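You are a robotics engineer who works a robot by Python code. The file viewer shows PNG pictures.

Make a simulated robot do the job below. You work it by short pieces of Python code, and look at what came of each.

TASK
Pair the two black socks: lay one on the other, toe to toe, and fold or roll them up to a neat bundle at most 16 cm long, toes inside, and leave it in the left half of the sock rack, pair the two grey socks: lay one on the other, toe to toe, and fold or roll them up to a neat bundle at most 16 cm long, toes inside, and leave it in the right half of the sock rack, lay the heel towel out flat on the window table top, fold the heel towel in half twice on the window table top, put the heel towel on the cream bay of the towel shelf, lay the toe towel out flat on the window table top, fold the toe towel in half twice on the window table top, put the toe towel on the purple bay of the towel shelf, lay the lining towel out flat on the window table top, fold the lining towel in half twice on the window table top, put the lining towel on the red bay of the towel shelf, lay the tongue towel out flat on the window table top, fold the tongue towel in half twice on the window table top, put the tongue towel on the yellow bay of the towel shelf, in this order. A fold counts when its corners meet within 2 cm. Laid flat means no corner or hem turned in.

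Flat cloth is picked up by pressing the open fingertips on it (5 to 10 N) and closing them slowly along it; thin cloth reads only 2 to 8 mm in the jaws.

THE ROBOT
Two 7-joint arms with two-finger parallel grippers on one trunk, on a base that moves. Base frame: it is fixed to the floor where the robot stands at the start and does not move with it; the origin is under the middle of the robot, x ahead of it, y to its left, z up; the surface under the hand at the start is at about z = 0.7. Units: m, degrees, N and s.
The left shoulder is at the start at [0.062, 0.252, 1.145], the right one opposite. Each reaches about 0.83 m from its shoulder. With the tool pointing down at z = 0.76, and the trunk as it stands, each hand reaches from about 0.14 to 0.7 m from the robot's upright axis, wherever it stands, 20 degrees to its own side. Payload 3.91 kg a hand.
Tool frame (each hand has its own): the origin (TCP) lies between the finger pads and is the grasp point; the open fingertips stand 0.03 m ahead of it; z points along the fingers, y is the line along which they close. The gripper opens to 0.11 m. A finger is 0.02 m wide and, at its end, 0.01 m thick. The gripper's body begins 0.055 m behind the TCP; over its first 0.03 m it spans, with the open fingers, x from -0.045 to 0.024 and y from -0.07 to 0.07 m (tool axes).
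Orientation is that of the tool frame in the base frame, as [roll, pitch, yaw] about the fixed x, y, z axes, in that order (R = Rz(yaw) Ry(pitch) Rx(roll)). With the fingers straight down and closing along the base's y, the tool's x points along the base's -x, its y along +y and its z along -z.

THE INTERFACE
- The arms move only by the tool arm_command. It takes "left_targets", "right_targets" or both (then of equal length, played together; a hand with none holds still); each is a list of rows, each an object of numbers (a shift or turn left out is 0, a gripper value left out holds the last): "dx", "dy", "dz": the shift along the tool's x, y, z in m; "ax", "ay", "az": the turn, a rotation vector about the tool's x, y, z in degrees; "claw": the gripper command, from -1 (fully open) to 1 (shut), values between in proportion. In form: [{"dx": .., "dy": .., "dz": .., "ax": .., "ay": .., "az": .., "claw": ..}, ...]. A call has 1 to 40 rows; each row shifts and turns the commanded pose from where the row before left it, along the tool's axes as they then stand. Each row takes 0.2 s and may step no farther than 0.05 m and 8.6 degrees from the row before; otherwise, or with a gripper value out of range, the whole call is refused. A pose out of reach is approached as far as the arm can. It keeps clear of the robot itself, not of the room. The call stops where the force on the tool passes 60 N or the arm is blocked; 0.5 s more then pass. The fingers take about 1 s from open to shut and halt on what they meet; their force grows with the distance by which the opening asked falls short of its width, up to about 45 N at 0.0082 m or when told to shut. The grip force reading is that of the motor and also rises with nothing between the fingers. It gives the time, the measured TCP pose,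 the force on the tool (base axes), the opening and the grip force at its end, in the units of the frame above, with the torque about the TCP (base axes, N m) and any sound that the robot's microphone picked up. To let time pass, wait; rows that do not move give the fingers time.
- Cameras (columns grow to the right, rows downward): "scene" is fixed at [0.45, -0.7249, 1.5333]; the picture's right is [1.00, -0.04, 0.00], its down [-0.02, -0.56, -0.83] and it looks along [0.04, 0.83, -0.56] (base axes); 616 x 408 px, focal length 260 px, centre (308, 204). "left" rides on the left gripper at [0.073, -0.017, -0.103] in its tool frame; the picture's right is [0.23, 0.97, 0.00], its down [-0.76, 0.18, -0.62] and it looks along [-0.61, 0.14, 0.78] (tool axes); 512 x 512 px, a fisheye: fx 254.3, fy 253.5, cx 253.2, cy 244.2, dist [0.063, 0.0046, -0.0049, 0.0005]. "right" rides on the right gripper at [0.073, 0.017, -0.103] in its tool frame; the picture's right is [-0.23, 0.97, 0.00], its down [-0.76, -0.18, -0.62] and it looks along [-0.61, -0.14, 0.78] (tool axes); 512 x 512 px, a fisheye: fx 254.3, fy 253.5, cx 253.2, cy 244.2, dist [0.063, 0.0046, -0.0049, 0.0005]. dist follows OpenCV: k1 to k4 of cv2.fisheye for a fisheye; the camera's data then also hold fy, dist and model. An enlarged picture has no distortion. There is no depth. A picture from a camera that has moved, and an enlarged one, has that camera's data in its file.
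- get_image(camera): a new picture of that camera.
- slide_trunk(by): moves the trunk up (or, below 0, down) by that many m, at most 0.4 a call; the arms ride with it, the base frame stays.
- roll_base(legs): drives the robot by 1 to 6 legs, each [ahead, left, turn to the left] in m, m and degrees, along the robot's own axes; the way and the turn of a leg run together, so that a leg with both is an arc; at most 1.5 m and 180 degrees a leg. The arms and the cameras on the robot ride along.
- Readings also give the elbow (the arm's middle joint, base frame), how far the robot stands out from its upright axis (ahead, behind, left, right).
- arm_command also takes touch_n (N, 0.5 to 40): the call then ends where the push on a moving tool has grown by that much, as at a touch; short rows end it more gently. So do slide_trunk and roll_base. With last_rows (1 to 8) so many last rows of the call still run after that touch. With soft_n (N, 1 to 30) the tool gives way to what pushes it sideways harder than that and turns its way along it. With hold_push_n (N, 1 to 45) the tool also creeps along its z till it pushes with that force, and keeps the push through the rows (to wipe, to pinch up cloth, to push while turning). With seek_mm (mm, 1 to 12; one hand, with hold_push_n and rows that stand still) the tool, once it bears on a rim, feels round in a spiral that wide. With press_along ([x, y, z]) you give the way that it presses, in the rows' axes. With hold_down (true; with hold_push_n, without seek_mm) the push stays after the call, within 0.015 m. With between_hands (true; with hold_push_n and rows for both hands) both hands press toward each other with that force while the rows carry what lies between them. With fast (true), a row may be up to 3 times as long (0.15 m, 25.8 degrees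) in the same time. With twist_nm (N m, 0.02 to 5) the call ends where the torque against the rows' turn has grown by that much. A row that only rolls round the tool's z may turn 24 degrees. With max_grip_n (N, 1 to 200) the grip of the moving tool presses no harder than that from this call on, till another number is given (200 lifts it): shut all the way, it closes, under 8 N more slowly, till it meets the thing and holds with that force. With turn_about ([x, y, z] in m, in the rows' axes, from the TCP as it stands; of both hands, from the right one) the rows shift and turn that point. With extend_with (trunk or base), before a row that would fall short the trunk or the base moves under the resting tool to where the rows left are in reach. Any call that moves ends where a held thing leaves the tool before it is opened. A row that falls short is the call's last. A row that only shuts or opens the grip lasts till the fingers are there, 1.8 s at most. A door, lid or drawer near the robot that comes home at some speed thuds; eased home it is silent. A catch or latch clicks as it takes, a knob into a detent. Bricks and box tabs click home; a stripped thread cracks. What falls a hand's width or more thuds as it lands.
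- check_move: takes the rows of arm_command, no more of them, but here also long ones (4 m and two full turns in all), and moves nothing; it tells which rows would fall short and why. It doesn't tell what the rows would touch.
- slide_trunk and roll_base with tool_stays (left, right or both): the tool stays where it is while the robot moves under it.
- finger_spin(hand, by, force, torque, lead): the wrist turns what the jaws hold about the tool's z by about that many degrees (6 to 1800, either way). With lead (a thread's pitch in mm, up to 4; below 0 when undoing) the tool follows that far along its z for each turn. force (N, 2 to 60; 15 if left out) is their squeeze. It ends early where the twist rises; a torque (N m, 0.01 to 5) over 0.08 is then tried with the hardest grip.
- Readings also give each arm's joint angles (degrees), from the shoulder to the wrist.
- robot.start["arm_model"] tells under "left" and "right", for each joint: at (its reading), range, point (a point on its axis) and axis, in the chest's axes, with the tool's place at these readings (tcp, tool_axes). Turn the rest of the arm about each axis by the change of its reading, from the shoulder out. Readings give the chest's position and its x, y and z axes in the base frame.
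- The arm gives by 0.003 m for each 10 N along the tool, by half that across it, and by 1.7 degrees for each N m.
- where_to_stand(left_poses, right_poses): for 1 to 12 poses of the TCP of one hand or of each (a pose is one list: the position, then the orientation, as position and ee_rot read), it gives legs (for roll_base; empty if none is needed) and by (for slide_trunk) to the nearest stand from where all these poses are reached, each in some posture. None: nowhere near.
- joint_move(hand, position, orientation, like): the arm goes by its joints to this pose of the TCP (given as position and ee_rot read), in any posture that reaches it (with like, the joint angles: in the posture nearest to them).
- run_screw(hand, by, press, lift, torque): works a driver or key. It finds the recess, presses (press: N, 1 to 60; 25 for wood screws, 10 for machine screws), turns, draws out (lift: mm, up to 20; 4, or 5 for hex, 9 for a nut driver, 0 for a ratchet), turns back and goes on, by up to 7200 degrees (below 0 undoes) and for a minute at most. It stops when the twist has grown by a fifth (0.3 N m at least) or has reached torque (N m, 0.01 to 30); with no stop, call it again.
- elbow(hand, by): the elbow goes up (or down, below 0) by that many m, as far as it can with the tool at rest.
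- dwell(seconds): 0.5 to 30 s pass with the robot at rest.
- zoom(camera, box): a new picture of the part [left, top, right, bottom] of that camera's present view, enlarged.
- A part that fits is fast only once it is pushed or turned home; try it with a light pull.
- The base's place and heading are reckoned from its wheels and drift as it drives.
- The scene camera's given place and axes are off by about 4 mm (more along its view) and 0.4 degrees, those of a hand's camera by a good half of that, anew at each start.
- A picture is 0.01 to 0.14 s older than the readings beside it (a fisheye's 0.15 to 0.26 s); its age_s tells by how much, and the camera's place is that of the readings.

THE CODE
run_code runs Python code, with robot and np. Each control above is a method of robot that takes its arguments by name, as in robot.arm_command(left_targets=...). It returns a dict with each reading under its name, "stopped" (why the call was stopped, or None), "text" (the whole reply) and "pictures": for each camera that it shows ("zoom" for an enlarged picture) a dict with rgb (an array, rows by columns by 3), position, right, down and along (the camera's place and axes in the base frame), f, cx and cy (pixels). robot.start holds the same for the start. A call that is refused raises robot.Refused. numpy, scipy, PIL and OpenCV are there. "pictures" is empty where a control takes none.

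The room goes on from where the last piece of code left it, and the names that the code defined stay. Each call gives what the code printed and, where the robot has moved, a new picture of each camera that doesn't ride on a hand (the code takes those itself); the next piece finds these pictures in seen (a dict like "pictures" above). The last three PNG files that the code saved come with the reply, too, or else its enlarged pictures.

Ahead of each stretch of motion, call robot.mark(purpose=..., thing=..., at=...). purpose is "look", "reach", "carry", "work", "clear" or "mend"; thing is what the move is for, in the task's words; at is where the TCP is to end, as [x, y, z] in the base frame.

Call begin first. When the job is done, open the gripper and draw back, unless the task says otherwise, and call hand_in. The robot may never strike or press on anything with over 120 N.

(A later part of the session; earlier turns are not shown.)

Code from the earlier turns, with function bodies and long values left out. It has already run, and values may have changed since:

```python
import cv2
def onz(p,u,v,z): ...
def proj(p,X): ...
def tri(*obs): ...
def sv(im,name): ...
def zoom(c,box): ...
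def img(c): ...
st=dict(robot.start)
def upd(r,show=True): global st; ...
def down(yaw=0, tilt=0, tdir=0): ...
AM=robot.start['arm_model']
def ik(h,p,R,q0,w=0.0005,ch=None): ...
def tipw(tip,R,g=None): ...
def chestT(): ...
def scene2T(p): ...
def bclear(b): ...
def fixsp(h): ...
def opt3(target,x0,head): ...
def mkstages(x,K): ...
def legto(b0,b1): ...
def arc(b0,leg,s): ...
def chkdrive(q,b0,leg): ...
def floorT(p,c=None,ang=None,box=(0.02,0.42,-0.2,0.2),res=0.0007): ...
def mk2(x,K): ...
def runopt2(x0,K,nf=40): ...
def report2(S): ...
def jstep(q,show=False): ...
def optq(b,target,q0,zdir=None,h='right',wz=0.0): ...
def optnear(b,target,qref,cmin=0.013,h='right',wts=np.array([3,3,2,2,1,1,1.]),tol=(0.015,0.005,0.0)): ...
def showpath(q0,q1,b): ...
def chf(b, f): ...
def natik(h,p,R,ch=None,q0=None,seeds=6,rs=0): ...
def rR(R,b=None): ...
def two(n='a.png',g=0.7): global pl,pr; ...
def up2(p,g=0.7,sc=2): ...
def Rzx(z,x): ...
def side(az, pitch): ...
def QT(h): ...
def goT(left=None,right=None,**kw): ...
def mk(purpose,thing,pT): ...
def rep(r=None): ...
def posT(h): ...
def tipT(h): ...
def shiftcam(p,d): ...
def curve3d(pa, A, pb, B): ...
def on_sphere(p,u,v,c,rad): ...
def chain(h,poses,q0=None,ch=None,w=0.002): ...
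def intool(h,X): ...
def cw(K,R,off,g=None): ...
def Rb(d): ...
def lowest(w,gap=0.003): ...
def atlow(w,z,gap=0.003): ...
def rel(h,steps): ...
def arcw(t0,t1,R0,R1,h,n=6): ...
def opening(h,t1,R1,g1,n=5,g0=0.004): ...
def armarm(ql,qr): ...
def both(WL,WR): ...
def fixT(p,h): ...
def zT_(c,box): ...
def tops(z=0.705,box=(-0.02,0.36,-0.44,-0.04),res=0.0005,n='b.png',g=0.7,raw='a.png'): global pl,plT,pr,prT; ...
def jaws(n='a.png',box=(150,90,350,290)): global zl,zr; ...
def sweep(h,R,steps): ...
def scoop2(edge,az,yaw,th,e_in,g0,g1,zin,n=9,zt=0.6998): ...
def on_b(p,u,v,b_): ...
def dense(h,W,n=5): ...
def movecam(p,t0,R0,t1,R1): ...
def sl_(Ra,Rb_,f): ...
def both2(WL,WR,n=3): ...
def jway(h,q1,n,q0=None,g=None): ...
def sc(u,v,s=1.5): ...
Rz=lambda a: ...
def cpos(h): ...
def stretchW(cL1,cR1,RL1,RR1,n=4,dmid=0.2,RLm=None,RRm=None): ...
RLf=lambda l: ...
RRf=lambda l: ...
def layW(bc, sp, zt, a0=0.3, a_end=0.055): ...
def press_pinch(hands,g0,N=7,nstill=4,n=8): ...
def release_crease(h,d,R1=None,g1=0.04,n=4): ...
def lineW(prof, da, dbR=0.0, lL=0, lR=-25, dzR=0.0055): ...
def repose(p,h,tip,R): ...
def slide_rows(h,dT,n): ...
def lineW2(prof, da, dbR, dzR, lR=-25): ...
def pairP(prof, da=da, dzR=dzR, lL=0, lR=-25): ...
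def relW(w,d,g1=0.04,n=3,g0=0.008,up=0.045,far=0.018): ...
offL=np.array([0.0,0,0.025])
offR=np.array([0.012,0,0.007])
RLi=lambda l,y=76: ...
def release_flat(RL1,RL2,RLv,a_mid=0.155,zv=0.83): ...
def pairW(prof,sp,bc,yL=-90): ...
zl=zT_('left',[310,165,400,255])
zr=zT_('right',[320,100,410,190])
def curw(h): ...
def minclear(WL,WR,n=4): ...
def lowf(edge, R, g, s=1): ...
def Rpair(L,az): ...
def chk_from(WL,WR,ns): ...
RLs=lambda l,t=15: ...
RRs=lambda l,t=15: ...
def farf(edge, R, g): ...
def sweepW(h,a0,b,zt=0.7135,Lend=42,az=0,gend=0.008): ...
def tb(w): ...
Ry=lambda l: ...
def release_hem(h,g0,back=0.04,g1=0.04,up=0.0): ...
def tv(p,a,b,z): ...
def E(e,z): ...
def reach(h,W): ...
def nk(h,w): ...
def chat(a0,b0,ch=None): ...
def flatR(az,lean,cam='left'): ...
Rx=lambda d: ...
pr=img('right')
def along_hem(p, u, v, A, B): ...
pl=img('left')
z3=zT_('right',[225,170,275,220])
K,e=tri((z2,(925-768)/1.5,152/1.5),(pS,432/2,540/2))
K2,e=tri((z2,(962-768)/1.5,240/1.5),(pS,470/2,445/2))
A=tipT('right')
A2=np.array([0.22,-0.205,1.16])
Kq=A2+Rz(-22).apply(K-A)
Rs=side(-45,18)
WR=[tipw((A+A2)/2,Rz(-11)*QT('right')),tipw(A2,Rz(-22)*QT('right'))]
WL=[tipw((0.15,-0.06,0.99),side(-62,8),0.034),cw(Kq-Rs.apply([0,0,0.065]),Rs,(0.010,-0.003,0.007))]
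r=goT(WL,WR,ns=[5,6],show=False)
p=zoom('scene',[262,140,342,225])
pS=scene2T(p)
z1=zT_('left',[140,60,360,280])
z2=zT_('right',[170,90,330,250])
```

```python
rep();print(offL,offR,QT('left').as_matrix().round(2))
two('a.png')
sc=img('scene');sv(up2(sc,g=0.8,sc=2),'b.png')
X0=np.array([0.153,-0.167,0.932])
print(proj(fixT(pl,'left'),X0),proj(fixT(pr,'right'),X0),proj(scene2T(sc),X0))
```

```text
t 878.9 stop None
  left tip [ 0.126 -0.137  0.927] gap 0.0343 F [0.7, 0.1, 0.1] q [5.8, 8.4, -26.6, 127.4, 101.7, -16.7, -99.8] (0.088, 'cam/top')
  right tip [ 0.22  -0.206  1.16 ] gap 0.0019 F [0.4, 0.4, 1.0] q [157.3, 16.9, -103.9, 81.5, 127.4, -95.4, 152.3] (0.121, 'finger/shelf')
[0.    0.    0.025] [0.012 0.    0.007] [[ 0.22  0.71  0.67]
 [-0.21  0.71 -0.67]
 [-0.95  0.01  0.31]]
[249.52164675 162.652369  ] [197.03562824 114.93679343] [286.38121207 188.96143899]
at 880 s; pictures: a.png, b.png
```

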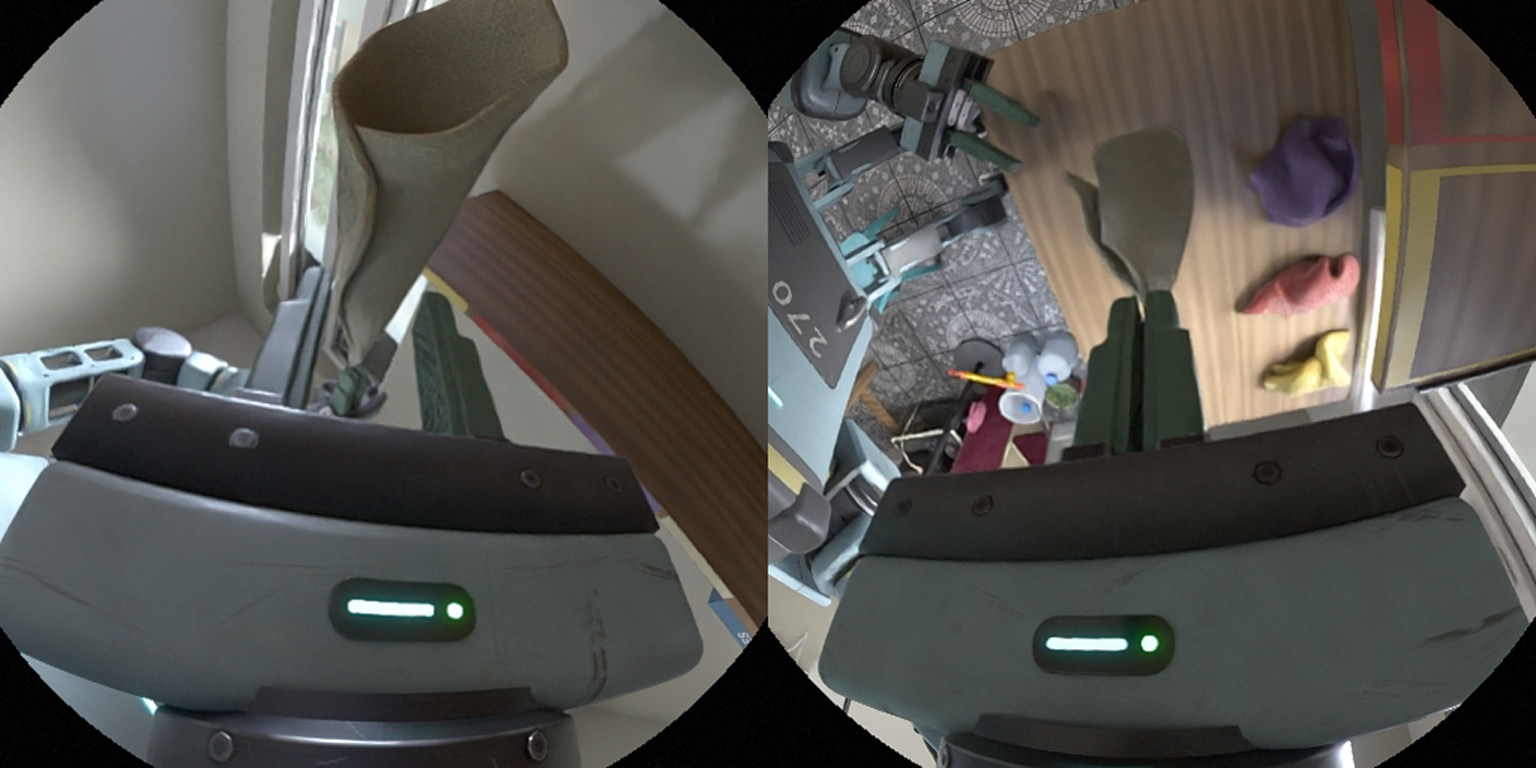

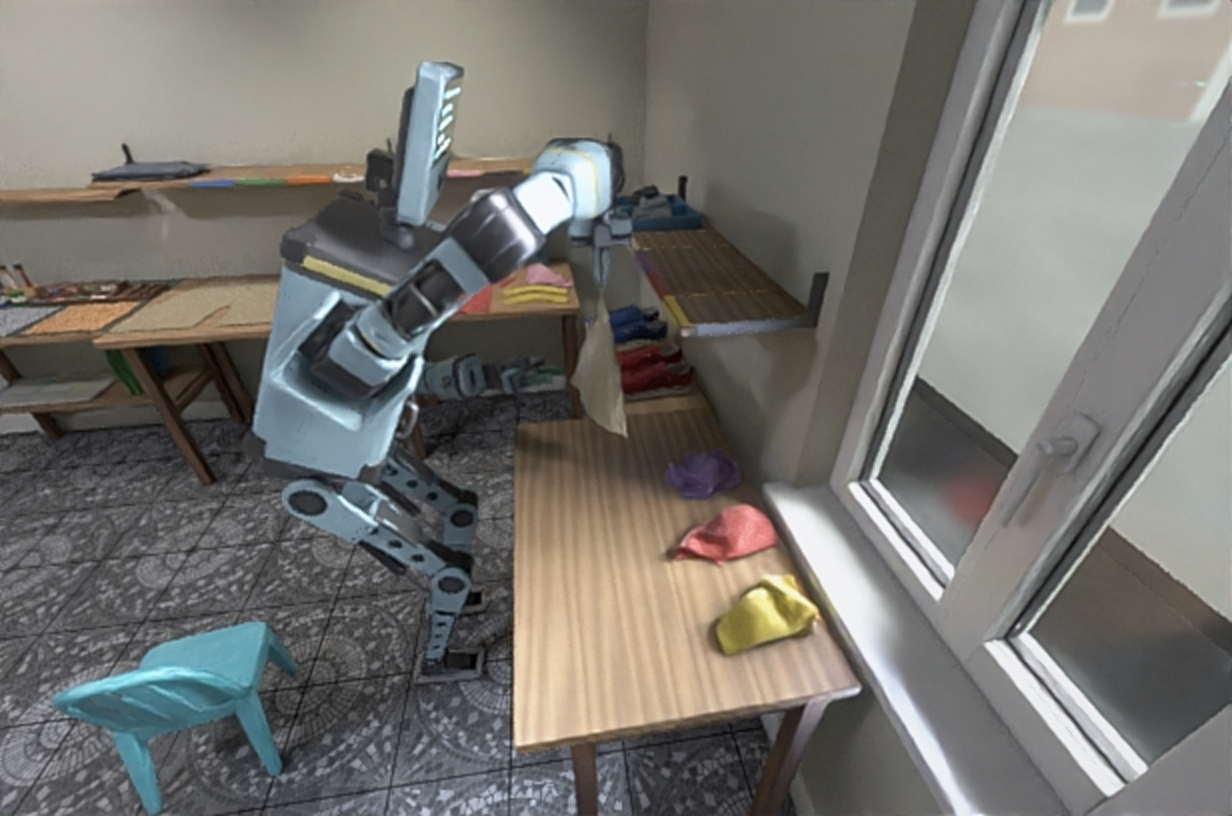

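```python
z1=zT_('left',[190,70,310,190]);z2=zT_('right',[160,70,280,190]);pS=scene2T(zoom('scene',[260,150,340,230]))
print(z1['rgb'].shape,z2['rgb'].shape,pS['rgb'].shape)
ims=[]
for p in(z1,z2,pS):
    im=up2(p,sc=1.5);u,v=proj(p,X0);print(u,v);cv2.circle(im,(int(u*1.5),int(v*1.5)),5,(255,0,0),1);ims.append(im)
sv(np.hstack(ims[:2]),'a.png');sv(ims[2],'b.png')
```

```text
(512, 512, 3) (512, 512, 3) (408, 616, 3)
256.0476599654228 412.04557643404365
186.7028113728199 225.3625411369091
238.55083860066645 198.70796967672976
at 880 s; pictures: a.png, b.png
```

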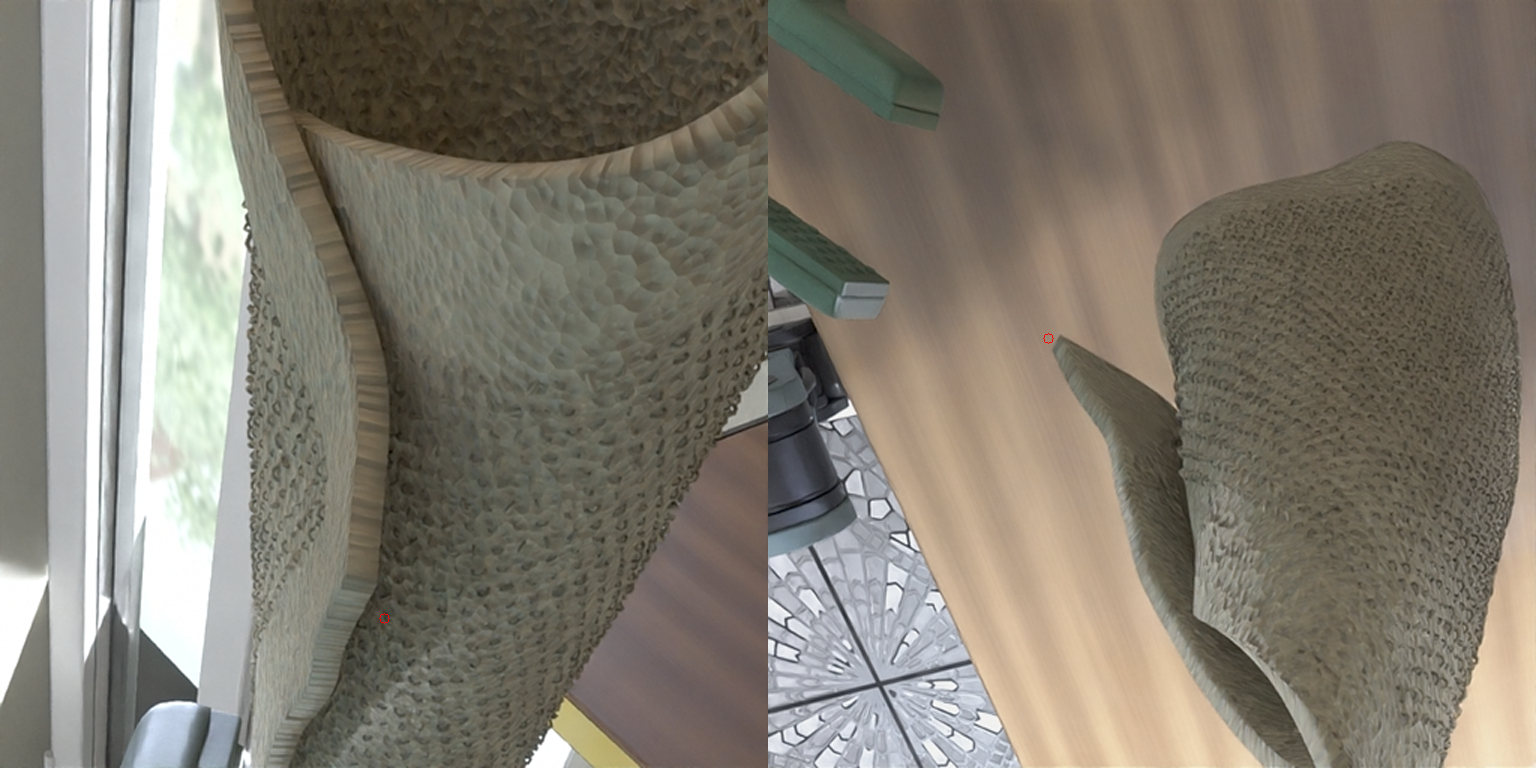

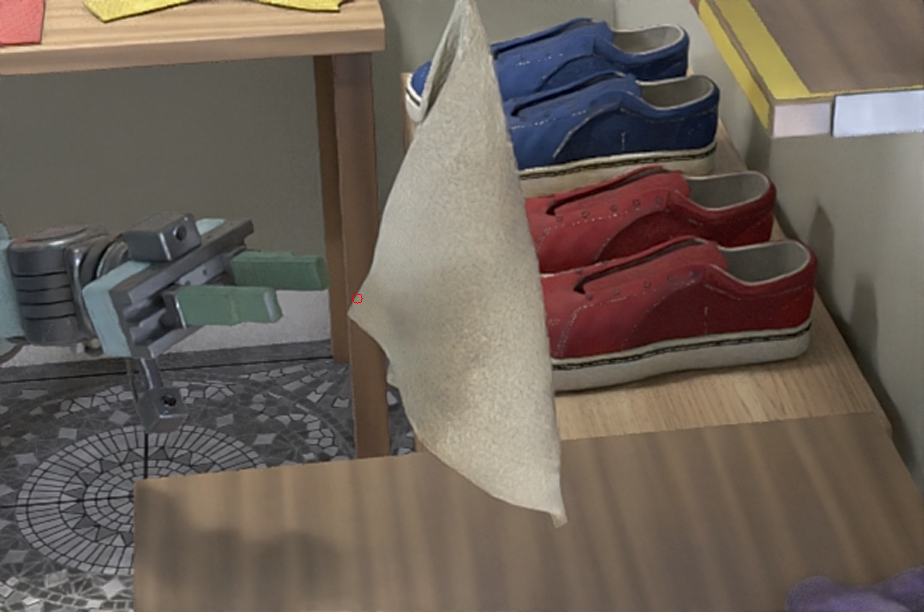

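```python
K,e=tri((z1,360/1.5,580/1.5),(z2,291/1.5,339/1.5));print(K,e,intool('left',K))
K3,e=tri((z1,360/1.5,580/1.5),(z2,291/1.5,339/1.5),(pS,349/1.5,315/1.5));print(K3,e)
# points along hem up and down
print(QT('right').as_matrix().round(2),tipT('right'))
jaws('a.png')
```

```text
[ 0.1526 -0.1697  0.9274] [0.0021, 0.0021] [ 0.0128 -0.0045  0.0701]
[ 0.1495 -0.1689  0.9232] [0.0024, 0.0038, 0.0026]
[[ 0.03  1.    0.  ]
 [ 1.   -0.03 -0.01]
 [-0.01  0.   -1.  ]] [ 0.22041157 -0.20573451  1.16020119]
at 880 s; pictures: a.png
```

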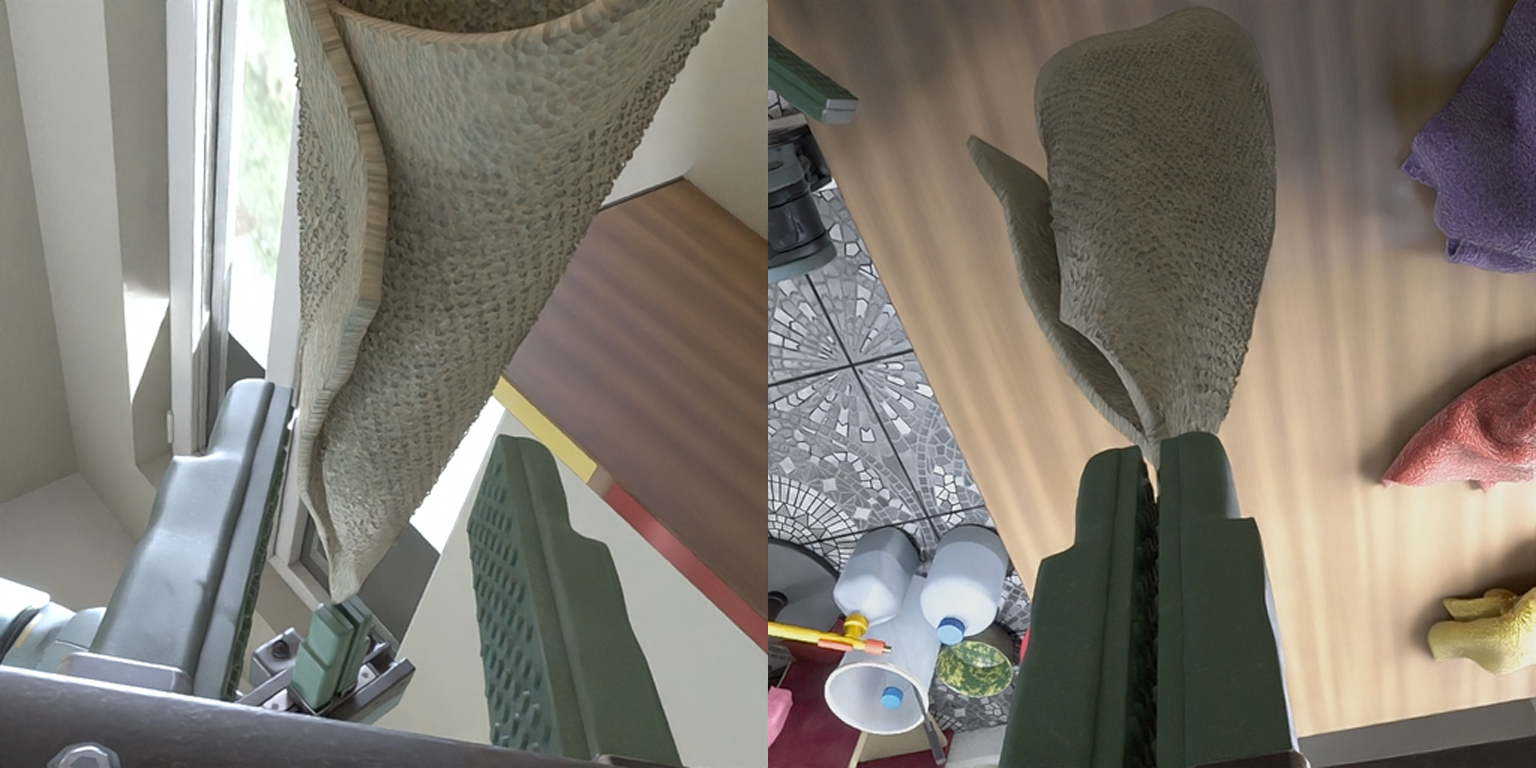

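```python
R=QT('left');w=cw(K,R,[0.008,0.0,0.010],0.022)
mk('reach','heel towel',w[0])
r=goT([cw(K,R,[0.009,-0.001,0.04],0.024),w],None,ns=[2,3],show=False);rep(r)
jaws('a.png');pS=scene2T(zoom('scene',[260,150,340,230]));sv(up2(pS,sc=1.5),'b.png')
```

```text
t 881.3 stop None
  left tip [ 0.164 -0.179  0.942] gap 0.0222 F [0.0, 0.5, 0.1] q [15.6, 3.9, -32.0, 121.6, 82.0, -12.3, -81.2] (0.095, 'fore/top')
  right tip [ 0.22  -0.206  1.16 ] gap 0.0019 F [0.0, 0.1, -0.8] q [157.3, 16.9, -103.9, 81.6, 127.4, -95.3, 152.3] (0.121, 'finger/shelf')
at 883 s; pictures: scene, a.png, b.png
```

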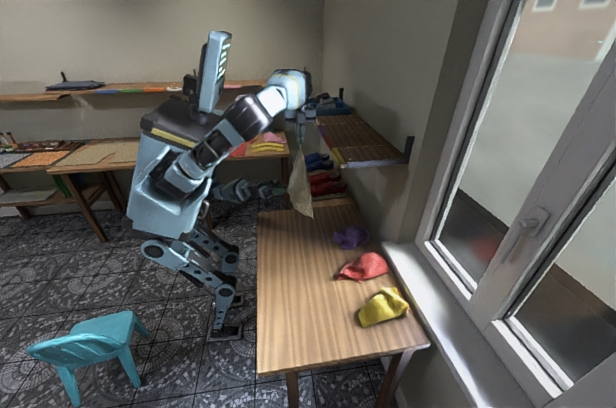

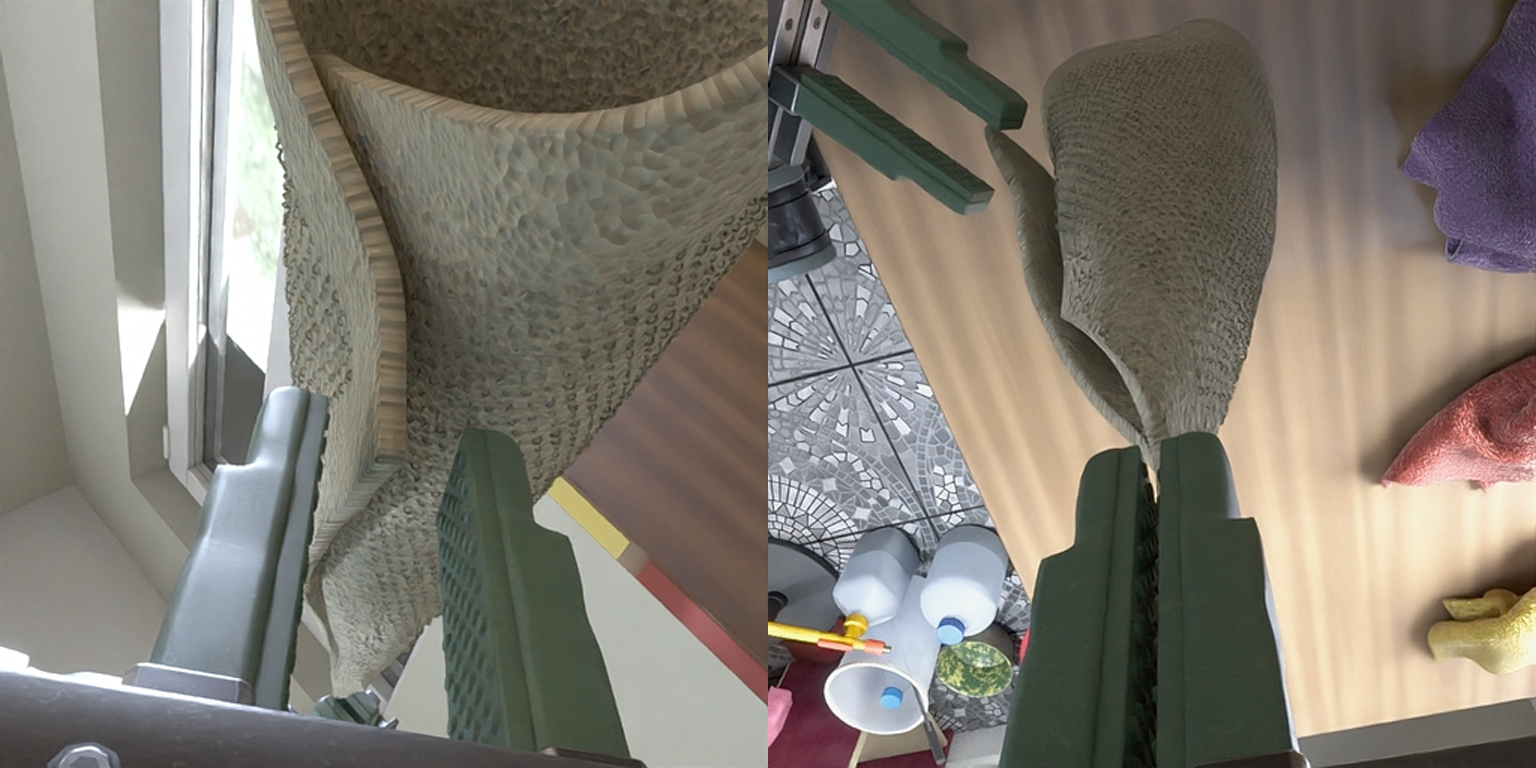

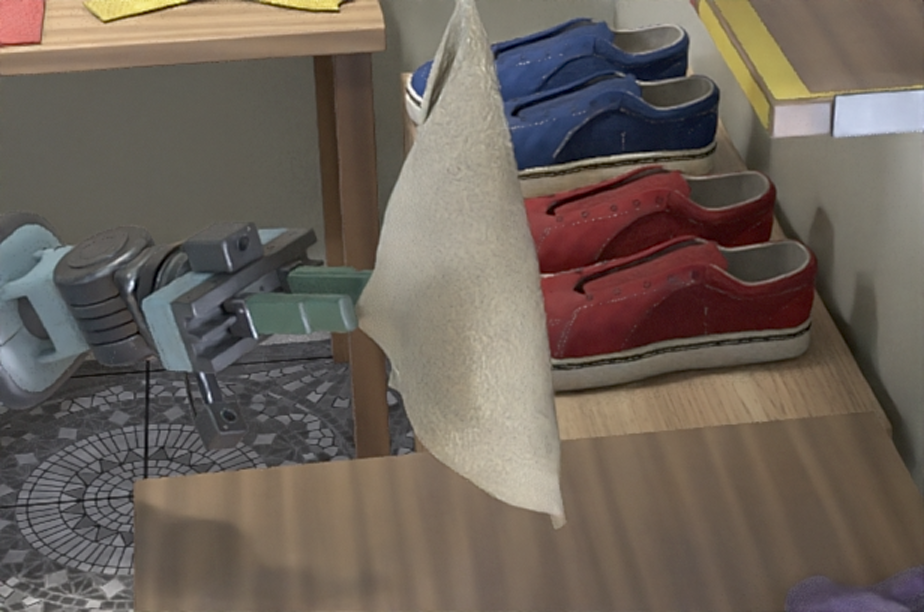

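```python
K,e=tri((zl,392/1.5,461/1.5),(zr,222/1.5,128/1.5));print(K,e,intool('left',K))
# check finger tips projection in right camera
for s in(-1,1):
    X=posT('left')+QT('left').apply([0,s*0.016,0.03]);print(proj(zr,X)*1.5+[768,0],proj(zl,X)*1.5,proj(pS,X)*1.5)
z1=zT_('left',[190,150,310,270]);z2=zT_('right',[160,70,280,190])
sv(np.hstack([up2(z1,sc=1.5),up2(z2,sc=1.5)]),'a.png')
```

```text
[ 0.1599 -0.1702  0.93  ] [0.0044, 0.0044] [0.009  0.0037 0.0176]
[980.88973461 207.78331752] [297.88655337 447.24288034] [359.49439552 303.50150691]
[1014.3901254   126.86649334] [469.96783176 482.37793019] [394.35631347 280.54372378]
at 884 s; pictures: a.png
```

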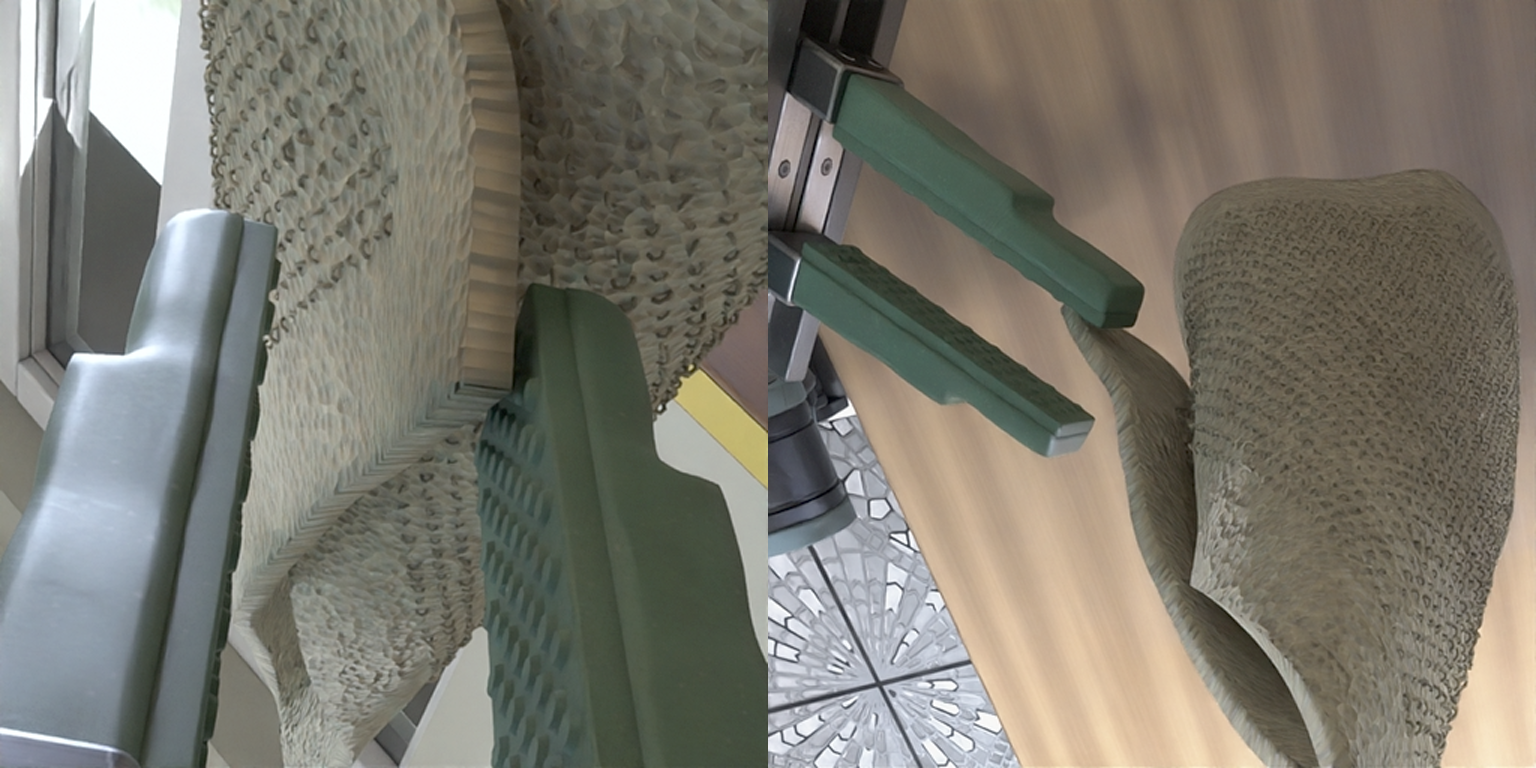

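```python
R=QT('left');p0=posT('left')
W=[(p0+R.apply([0.0,0.001,0.008]),R,0.02),(p0+R.apply([0.0,0.001,0.009]),R,0.008),(p0+R.apply([0.0,0.001,0.009]),R,0.0)]
mk('reach','heel towel',W[-1][0])
r=goT(W,None,ns=[2,2,2],show=False);rep(r)
z1=zT_('left',[190,150,310,270]);z2=zT_('right',[160,70,280,190])
sv(np.hstack([up2(z1,sc=1.5),up2(z2,sc=1.5)]),'a.png');pS=scene2T(zoom('scene',[260,150,340,230]));sv(up2(pS,sc=1.5),'b.png')
```

```text
t 886.3 stop None
  left tip [ 0.17  -0.186  0.945] gap 0.0027 F [0.1, -0.1, -0.1] q [16.3, 2.3, -31.6, 120.8, 78.9, -13.3, -78.7] (0.094, 'fore/top')
  right tip [ 0.22  -0.206  1.16 ] gap 0.0019 F [-0.2, 0.5, 0.0] q [157.3, 16.9, -103.9, 81.6, 127.4, -95.3, 152.3] (0.121, 'finger/shelf')
at 887 s; pictures: scene, a.png, b.png
```

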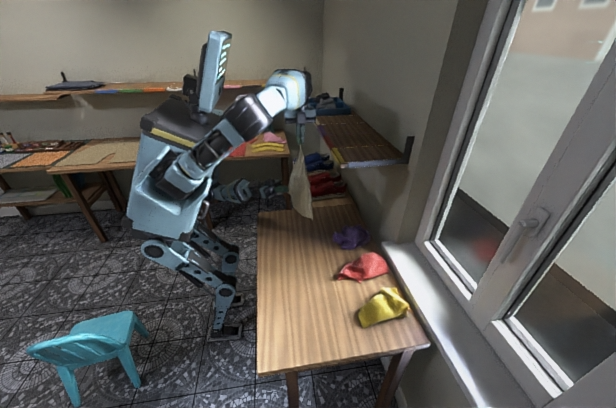

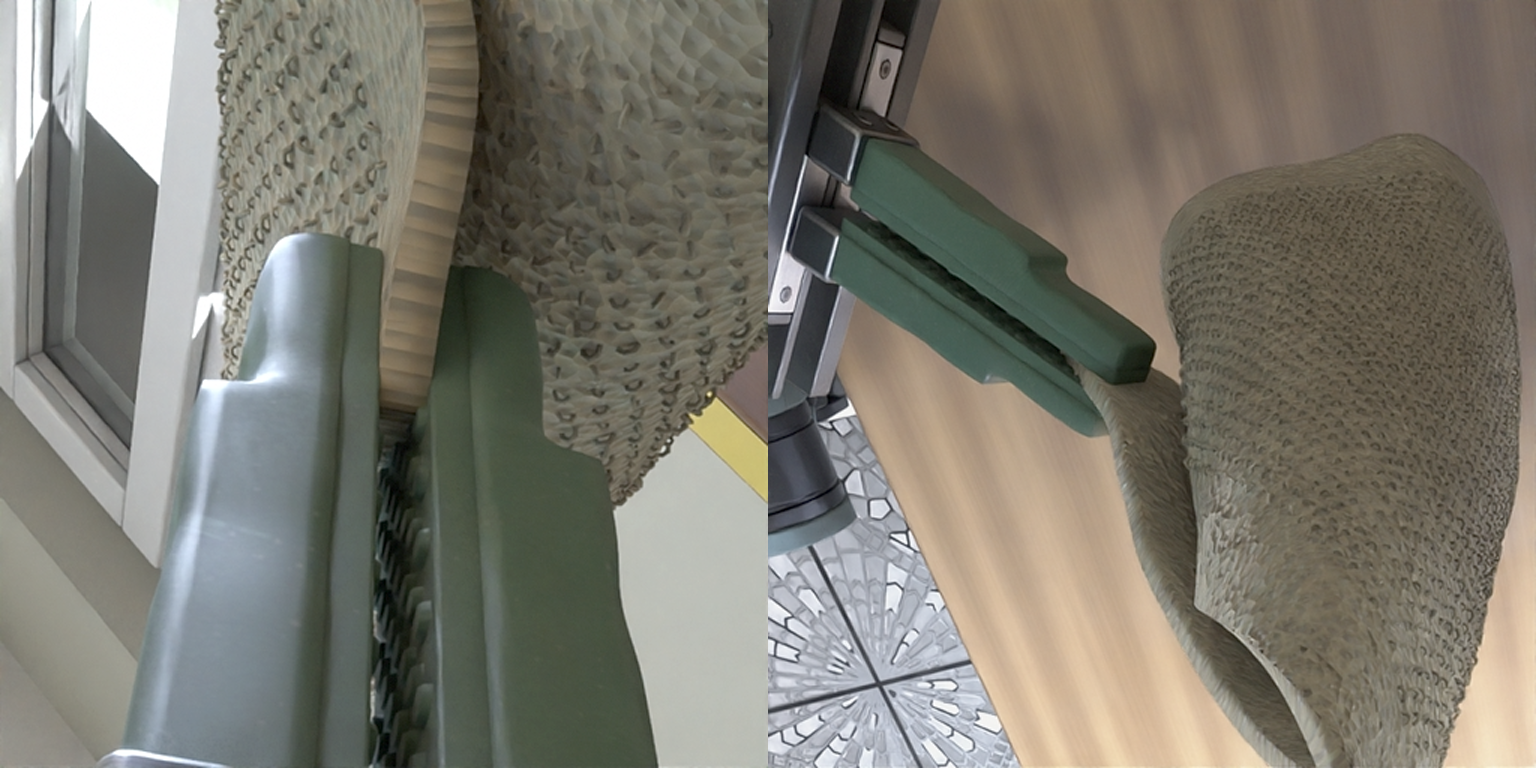

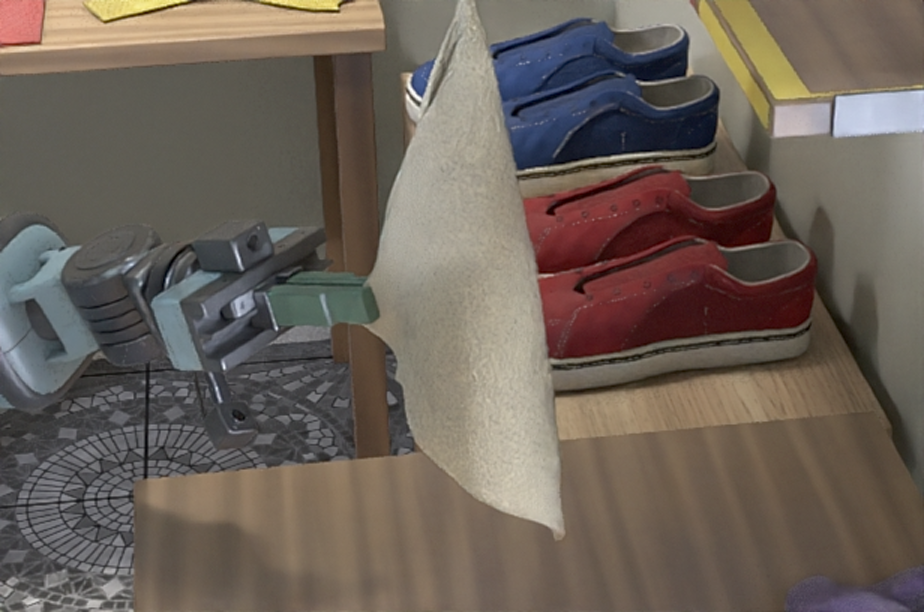

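```python
K,e=tri((z1,400/1.5,412/1.5),(z2,304/1.5,360/1.5));print(K,e,intool('left',K))
print(AM['right']['range'])
q=np.array(st['right_joint angles'])
for y in(-92,-110,-130,-70,-50):
    print(y,ik('right',posT('right'),down(y),q,ch=chestT()))
print(np.linalg.norm(K-tipT('right')))
```

```text
[ 0.158  -0.1728  0.9362] [0.0, 0.0] [0.0033 0.0011 0.0103]
[[-66.0, 170.0], [-23.0, 147.0], [-147.0, 147.0], [2.0, 144.0], [-164.0, 164.0], [-115.0, 115.0], [-172.0, 172.0]]
-92 (array([ 157.2,   17.1, -103.9,   81.7,  127.5,  -95. ,  152.5]), 0.0)
-110 (array([ 159.3,   16.6, -107.2,   81.7,  129.9,  -93.2,  169.1]), 0.0)
-130 (array([ 170. ,    8.7, -128.3,   76.9,  148.7,  -86.3,  172. ]), 1.813)
-70 (array([ 154.8,   17.6, -100.3,   81.7,  124.9,  -97.1,  132. ]), 0.0)
-50 (array([152.8,  17.9, -97.3,  81.7, 122.8, -98.8, 113.2]), 0.0)
0.23471190901441502
at 887 s; pictures: none, as the robot has not moved
```

```python
offL=np.array([0.004,0,0.010]);offR=np.array([0,0,0.028])
bc=-0.145;sp=0.222
for y in(-76,-100,-120,-140):
    RRi=lambda l: Rb(l)*down(y,35,90)
    WL,WR=stretchW((0.29,bc+sp/2,0.99),(0.29,bc-sp/2,0.99),RLf(45),RRi(45),n=4,dmid=0.2,RLm=side(-85,0))
    WL2,WR2=layW(bc,sp,0.944,a0=0.297);WR2=[cw(w[0]+w[1].apply(offR),RRi(l),offR) for w,l in zip(WR2,[48,46,43,37,28,22,20])]
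    print(y);both2(WL+WL2,WR+WR2,n=1)
```

```text
-76
0.0 0.0 (0.214, 'finger', 'finger') [ 33  17 -25 120  85 -34 -58] (0.134, 'cam/top') [ 155   28 -104   98  115  -79  150] (0.093, 'finger/shelf')
0.0 0.0 (0.213, 'finger', 'finger') [ 49  23 -22 106 105 -59 -60] (0.113, 'body/shelf') [ 151   39 -105  110  101  -64  148] (0.073, 'finger/shelf')
0.0 0.0 (0.21, 'finger', 'finger') [ 61  29 -27 117  68 -68 -42] (0.07, 'body/shelf') [ 143   47 -108  119   82  -48  147] (0.056, 'body/shelf')
0.0 0.0 (0.204, 'body', 'cam') [ 75  29 -41 122  36 -88 -38] (0.057, 'body/shelf') [ 130   54 -108  121   60  -31  146] (0.05, 'body/shelf')
0.0 0.0 (0.204, 'body', 'cam') [ 70  30 -43 122  30 -82 -39] (0.072, 'body/shelf') [ 122   54 -105  121   46  -30  152] (0.065, 'body/shelf')
0.0 0.0 (0.204, 'body', 'cam') [ 67  31 -44 124  29 -82 -37] (0.095, 'body/shelf') [ 119   56 -105  123   44  -31  154] (0.088, 'body/shelf')
0.0 0.0 (0.204, 'body', 'cam') [ 64  32 -44 129  29 -85 -35] (0.126, 'body/shelf') [ 117   58 -106  128   42  -33  156] (0.121, 'body/shelf')
0.0 0.0 (0.204, 'body', 'cam') [ 57  34 -47 135  28 -87 -30] (0.173, 'finger/top') [ 111   60 -107  134   37  -36  161] (0.18, 'body/shelf')
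0.0 0.0 (0.204, 'body', 'cam') [ 46  37 -51 136  24 -83 -27] (0.101, 'finger/top') [ 100   60 -110  136   28  -36  166] (0.108, 'finger/top')
0.0 0.0 (0.204, 'body', 'cam') [ 39  39 -55 135  20 -79 -26] (0.048, 'finger/top') [  90   60 -111  135   21  -35  170] (0.056, 'finger/top')
0.0 0.0 (0.2, 'body', 'cam') [ 36  39 -56 134  19 -77 -25] (0.03, 'finger/top') [  84   58 -111  132   16  -34  171] (0.023, 'finger/top')
-100
0.0 0.0 (0.214, 'finger', 'finger') [ 33  17 -25 120  85 -34 -58] (0.134, 'cam/top') [ 155   29 -104   98  117  -78  155] (0.091, 'finger/shelf')
0.0 0.0 (0.212, 'finger', 'finger') [ 49  23 -22 106 105 -59 -60] (0.113, 'body/shelf') [ 151   39 -106  109  105  -63  156] (0.071, 'finger/shelf')
0.0 0.0 (0.207, 'finger', 'finger') [ 61  29 -27 117  68 -68 -42] (0.07, 'body/shelf') [ 143   48 -108  118   86  -46  161] (0.052, 'body/shelf')
0.0 0.0 (0.208, 'body', 'cam') [ 75  29 -41 122  36 -88 -38] (0.057, 'body/shelf') [ 128   54 -106  121   60  -32  169] (0.055, 'body/shelf')
0.0 0.0 (0.208, 'body', 'cam') [ 70  30 -43 122  30 -82 -39] (0.072, 'body/shelf') [ 117   55 -100  121   48  -32  172] (0.073, 'body/shelf')
0.0 0.0 (0.208, 'body', 'cam') [ 67  31 -44 124  29 -82 -37] (0.095, 'body/shelf') [112  56 -97 123  46 -34 172] (0.095, 'body/shelf')
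0.0 0.0 (0.209, 'body', 'cam') [ 64  32 -44 129  29 -85 -35] (0.126, 'body/shelf') [105  59 -92 128  46 -38 172] (0.127, 'body/shelf')
0.0 0.0 (0.209, 'body', 'cam') [ 57  34 -47 135  28 -87 -30] (0.173, 'finger/top') [ 90  61 -83 134  43 -43 172] (0.183, 'finger/top')
0.0 0.0 (0.209, 'body', 'cam') [ 46  37 -51 136  24 -83 -27] (0.101, 'finger/top') [ 73  62 -80 136  38 -44 172] (0.113, 'finger/top')
0.0 0.0 (0.209, 'body', 'cam') [ 39  39 -55 135  20 -79 -26] (0.048, 'finger/top') [ 62  61 -79 135  33 -42 172] (0.06, 'finger/top')
0.0 0.0 (0.205, 'body', 'cam') [ 36  39 -56 134  19 -77 -25] (0.03, 'finger/top') [ 57  60 -80 132  30 -40 172] (0.027, 'finger/top')
-120
0.0 0.0 (0.215, 'finger', 'finger') [ 33  17 -25 120  85 -34 -58] (0.134, 'cam/top') [ 154   29 -105   97  119  -78  158] (0.09, 'finger/shelf')
0.0 0.0 (0.212, 'finger', 'finger') [ 49  23 -22 106 105 -59 -60] (0.113, 'body/shelf') [ 151   40 -107  108  108  -62  163] (0.07, 'finger/shelf')
0.0 0.001 (0.205, 'finger', 'finger') [ 61  29 -27 117  68 -68 -42] (0.07, 'body/shelf') [ 157   43 -125  117   96  -34  172] (0.055, 'body/shelf')
0.0 0.001 (0.21, 'body', 'finger') [ 75  29 -41 122  36 -88 -38] (0.057, 'body/shelf') [ 91  52 -61 121  62 -53 172] (0.056, 'body/shelf')
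0.0 0.0 (0.21, 'body', 'finger') [ 70  30 -43 122  30 -82 -39] (0.072, 'body/shelf') [ 86  52 -62 121  54 -48 172] (0.073, 'body/shelf')
0.0 0.0 (0.211, 'body', 'finger') [ 67  31 -44 124  29 -82 -37] (0.095, 'body/shelf') [ 80  52 -59 123  52 -50 172] (0.096, 'body/shelf')
0.0 0.0 (0.211, 'body', 'finger') [ 64  32 -44 129  29 -85 -35] (0.126, 'body/shelf') [ 71  52 -51 128  51 -54 172] (0.128, 'body/shelf')
0.0 0.0 (0.211, 'body', 'finger') [ 57  34 -47 135  28 -87 -30] (0.173, 'finger/top') [ 56  51 -44 134  49 -60 172] (0.187, 'elbow/top')
0.0 0.0 (0.211, 'body', 'finger') [ 46  37 -51 136  24 -83 -27] (0.101, 'finger/top') [ 42  52 -44 136  44 -57 172] (0.116, 'finger/top')
0.0 0.0 (0.211, 'body', 'finger') [ 39  39 -55 135  20 -79 -26] (0.048, 'finger/top') [ 33  53 -46 135  41 -53 172] (0.064, 'finger/top')
0.0 0.0 (0.214, 'body', 'finger') [ 36  39 -56 134  19 -77 -25] (0.03, 'finger/top') [ 29  52 -48 132  38 -50 171] (0.032, 'finger/top')
-140
0.0 0.0 (0.216, 'finger', 'finger') [ 33  17 -25 120  85 -34 -58] (0.134, 'cam/top') [ 154   29 -105   96  121  -78  161] (0.089, 'finger/shelf')
0.0 0.0 (0.213, 'finger', 'finger') [ 49  23 -22 106 105 -59 -60] (0.113, 'body/shelf') [ 151   40 -107  107  111  -61  170] (0.069, 'finger/shelf')
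0.0 0.0 (0.203, 'finger', 'finger') [ 61  29 -27 117  68 -68 -42] (0.07, 'body/shelf') [ 168   34 -143  116  118  -20  172] (0.051, 'body/shelf')
0.0 2.419 (0.211, 'body', 'finger') [ 75  29 -41 122  36 -88 -38] (0.057, 'body/shelf') [ 159   39 -147  116  114   -1  172] (0.047, 'body/shelf')
0.0 0.802 (0.206, 'body', 'finger') [ 70  30 -43 122  30 -82 -39] (0.072, 'body/shelf') [ 152   39 -147  120  164   17  115] (0.083, 'body/shelf')
0.0 0.985 (0.206, 'body', 'finger') [ 67  31 -44 124  29 -82 -37] (0.095, 'body/shelf') [ 150   40 -147  122  164   18  114] (0.097, 'cam/shelf')
0.0 1.596 (0.207, 'body', 'finger') [ 64  32 -44 129  29 -85 -35] (0.126, 'body/shelf') [ 148   43 -147  127  164   20  112] (0.126, 'cam/shelf')
0.0 2.19 (0.207, 'body', 'finger') [ 57  34 -47 135  28 -87 -30] (0.173, 'finger/top') [ 141   47 -147  133  164   25  108] (0.178, 'cam/shelf')
0.0 1.737 (0.207, 'body', 'finger') [ 46  37 -51 136  24 -83 -27] (0.101, 'finger/top') [ 128   47 -147  135  164   29  104] (0.112, 'finger/top')
0.0 1.029 (0.206, 'body', 'finger') [ 39  39 -55 135  20 -79 -26] (0.048, 'finger/top') [ 118   46 -147  134  164   32  103] (0.059, 'finger/top')
0.0 0.288 (0.207, 'body', 'body') [ 36  39 -56 134  19 -77 -25] (0.03, 'finger/top') [ 113   44 -147  131  164   33  103] (0.027, 'finger/top')
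at 887 s; pictures: none, as the robot has not moved
```

```python
RRi=lambda l,y=-85: Rb(l)*down(y,33,90)
WL,WR=stretchW((0.29,bc+sp/2,0.99),(0.29,bc-sp/2,0.99),RLf(45),RRi(45),n=4,dmid=0.205,RLm=side(-85,0))
minclear(WL,WR)
goT(WL,WR,ns=[3,3,3,3],check=True)
```

```text
armarm (0.199, 'body', 'cam', 15) L (0.057, 'body/shelf', 15) R (0.051, 'body/shelf', 13) err 0
[3, 3, 5, 5] every row is in reach
at 887 s; pictures: scene
```

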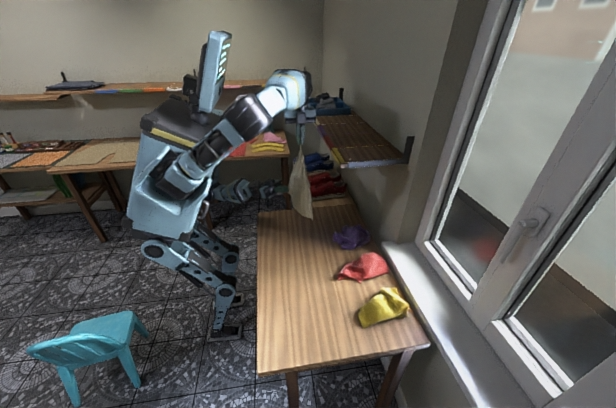

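```python
mk('work','heel towel',WL[-1][0])
r=goT(WL,WR,ns=[4,4,5,6],show=False);rep(r)
two('a.png');pS=scene2T(zoom('scene',[240,110,400,270]));sv(up2(pS,sc=1.5),'b.png')
```

```text
t 891.7 stop None
  left tip [ 0.302 -0.043  0.98 ] gap 0.0027 F [-0.6, -0.4, -0.7] q [78.8, 31.3, -45.1, 122.2, 38.1, -86.6, -34.6] (0.057, 'body/shelf')
  right tip [ 0.289 -0.253  0.989] gap 0.0019 F [-0.4, 0.8, 0.5] q [133.2, 53.0, -110.9, 121.8, 58.2, -32.0, 159.5] (0.053, 'body/shelf')
at 893 s; pictures: scene, a.png, b.png
```

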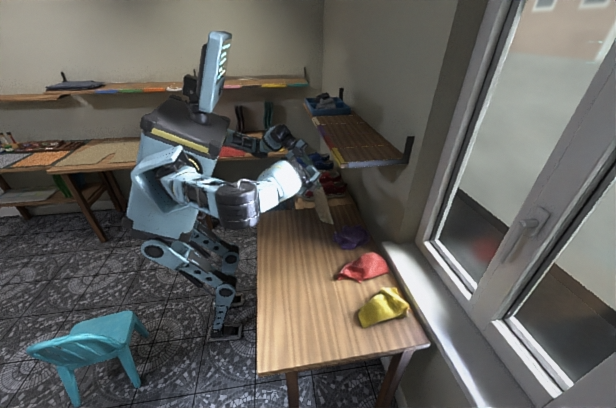

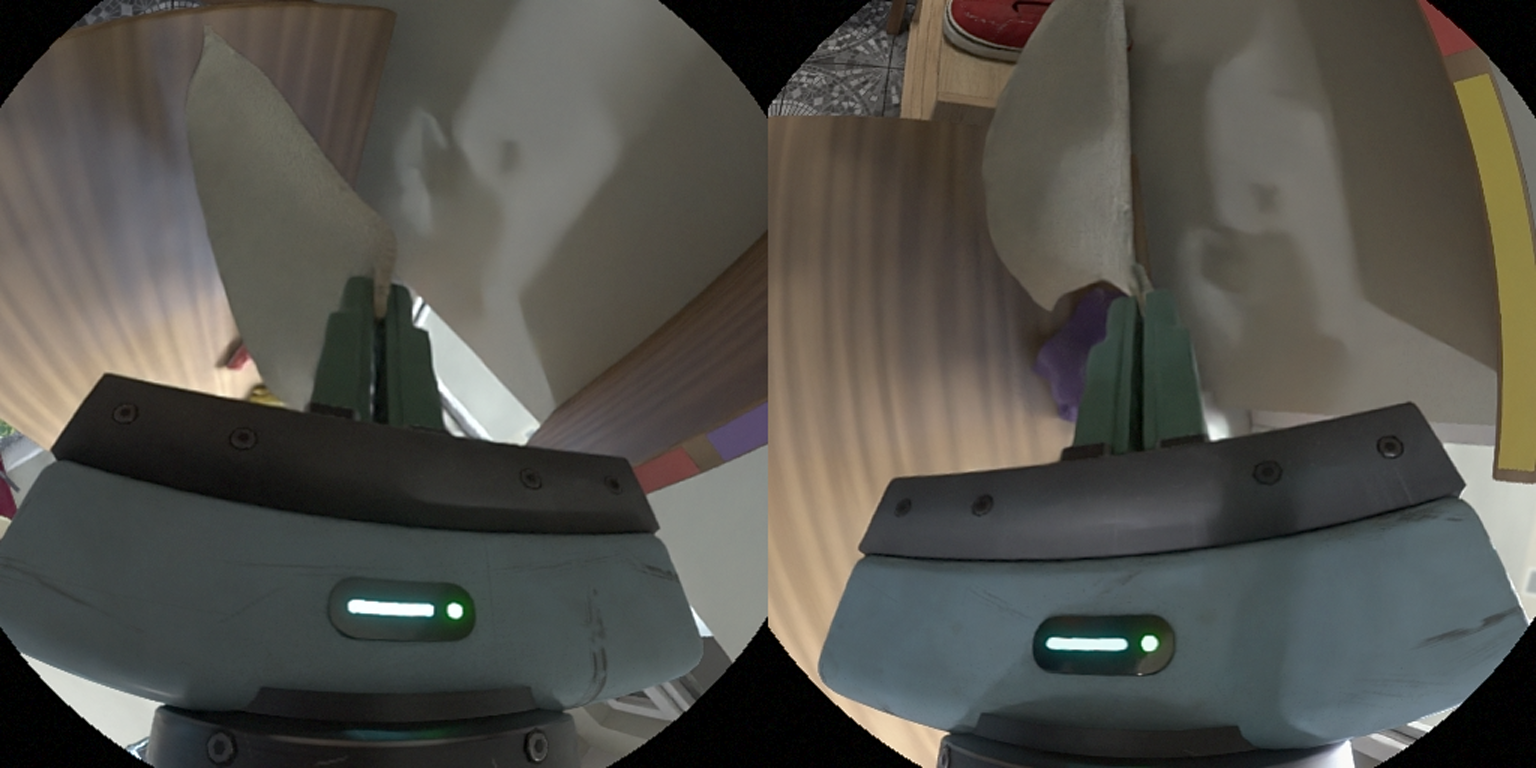

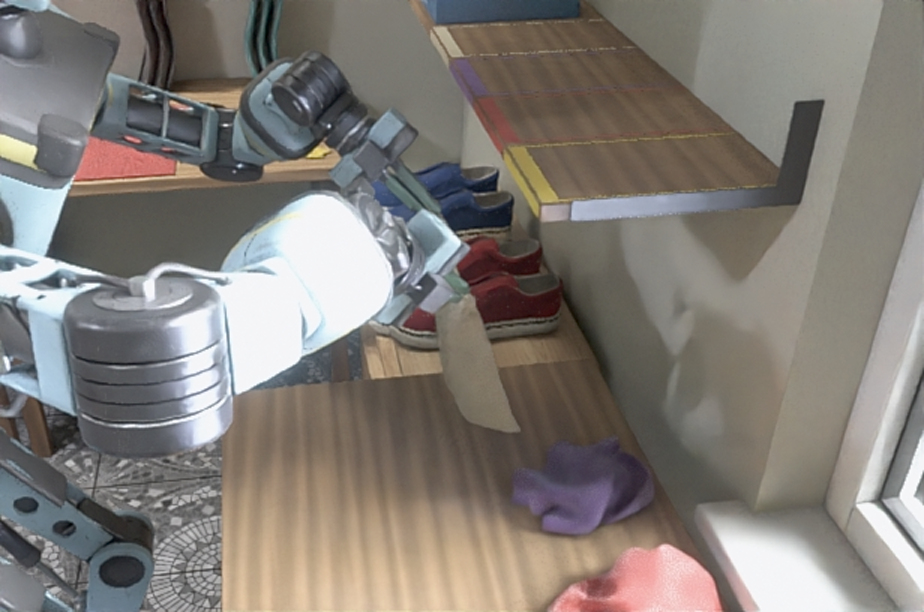

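```python
jaws('a.png',box=(150,110,330,290));two('b.png')
plT=fixT(pl,'left');prT=fixT(pr,'right')
print(tri((prT,(1050-768)/1.5,308/1.5),(pS,519/1.5,431/1.5)))
for z in(0.72,0.73,0.74,0.75): print(onz(plT,207/1.5,27/1.5,z).round(3),onz(prT,(1050-768)/1.5,308/1.5,z).round(3))
```

```text
(array([ 0.3706, -0.2213,  0.7503]), [0.0053, 0.0053])
[ 0.339 -0.001  0.72 ] [ 0.379 -0.219  0.72 ]
[0.335 0.002 0.73 ] [ 0.375 -0.22   0.73 ]
[0.332 0.004 0.74 ] [ 0.37  -0.221  0.74 ]
[0.328 0.006 0.75 ] [ 0.365 -0.222  0.75 ]
at 895 s; pictures: a.png, b.png
```

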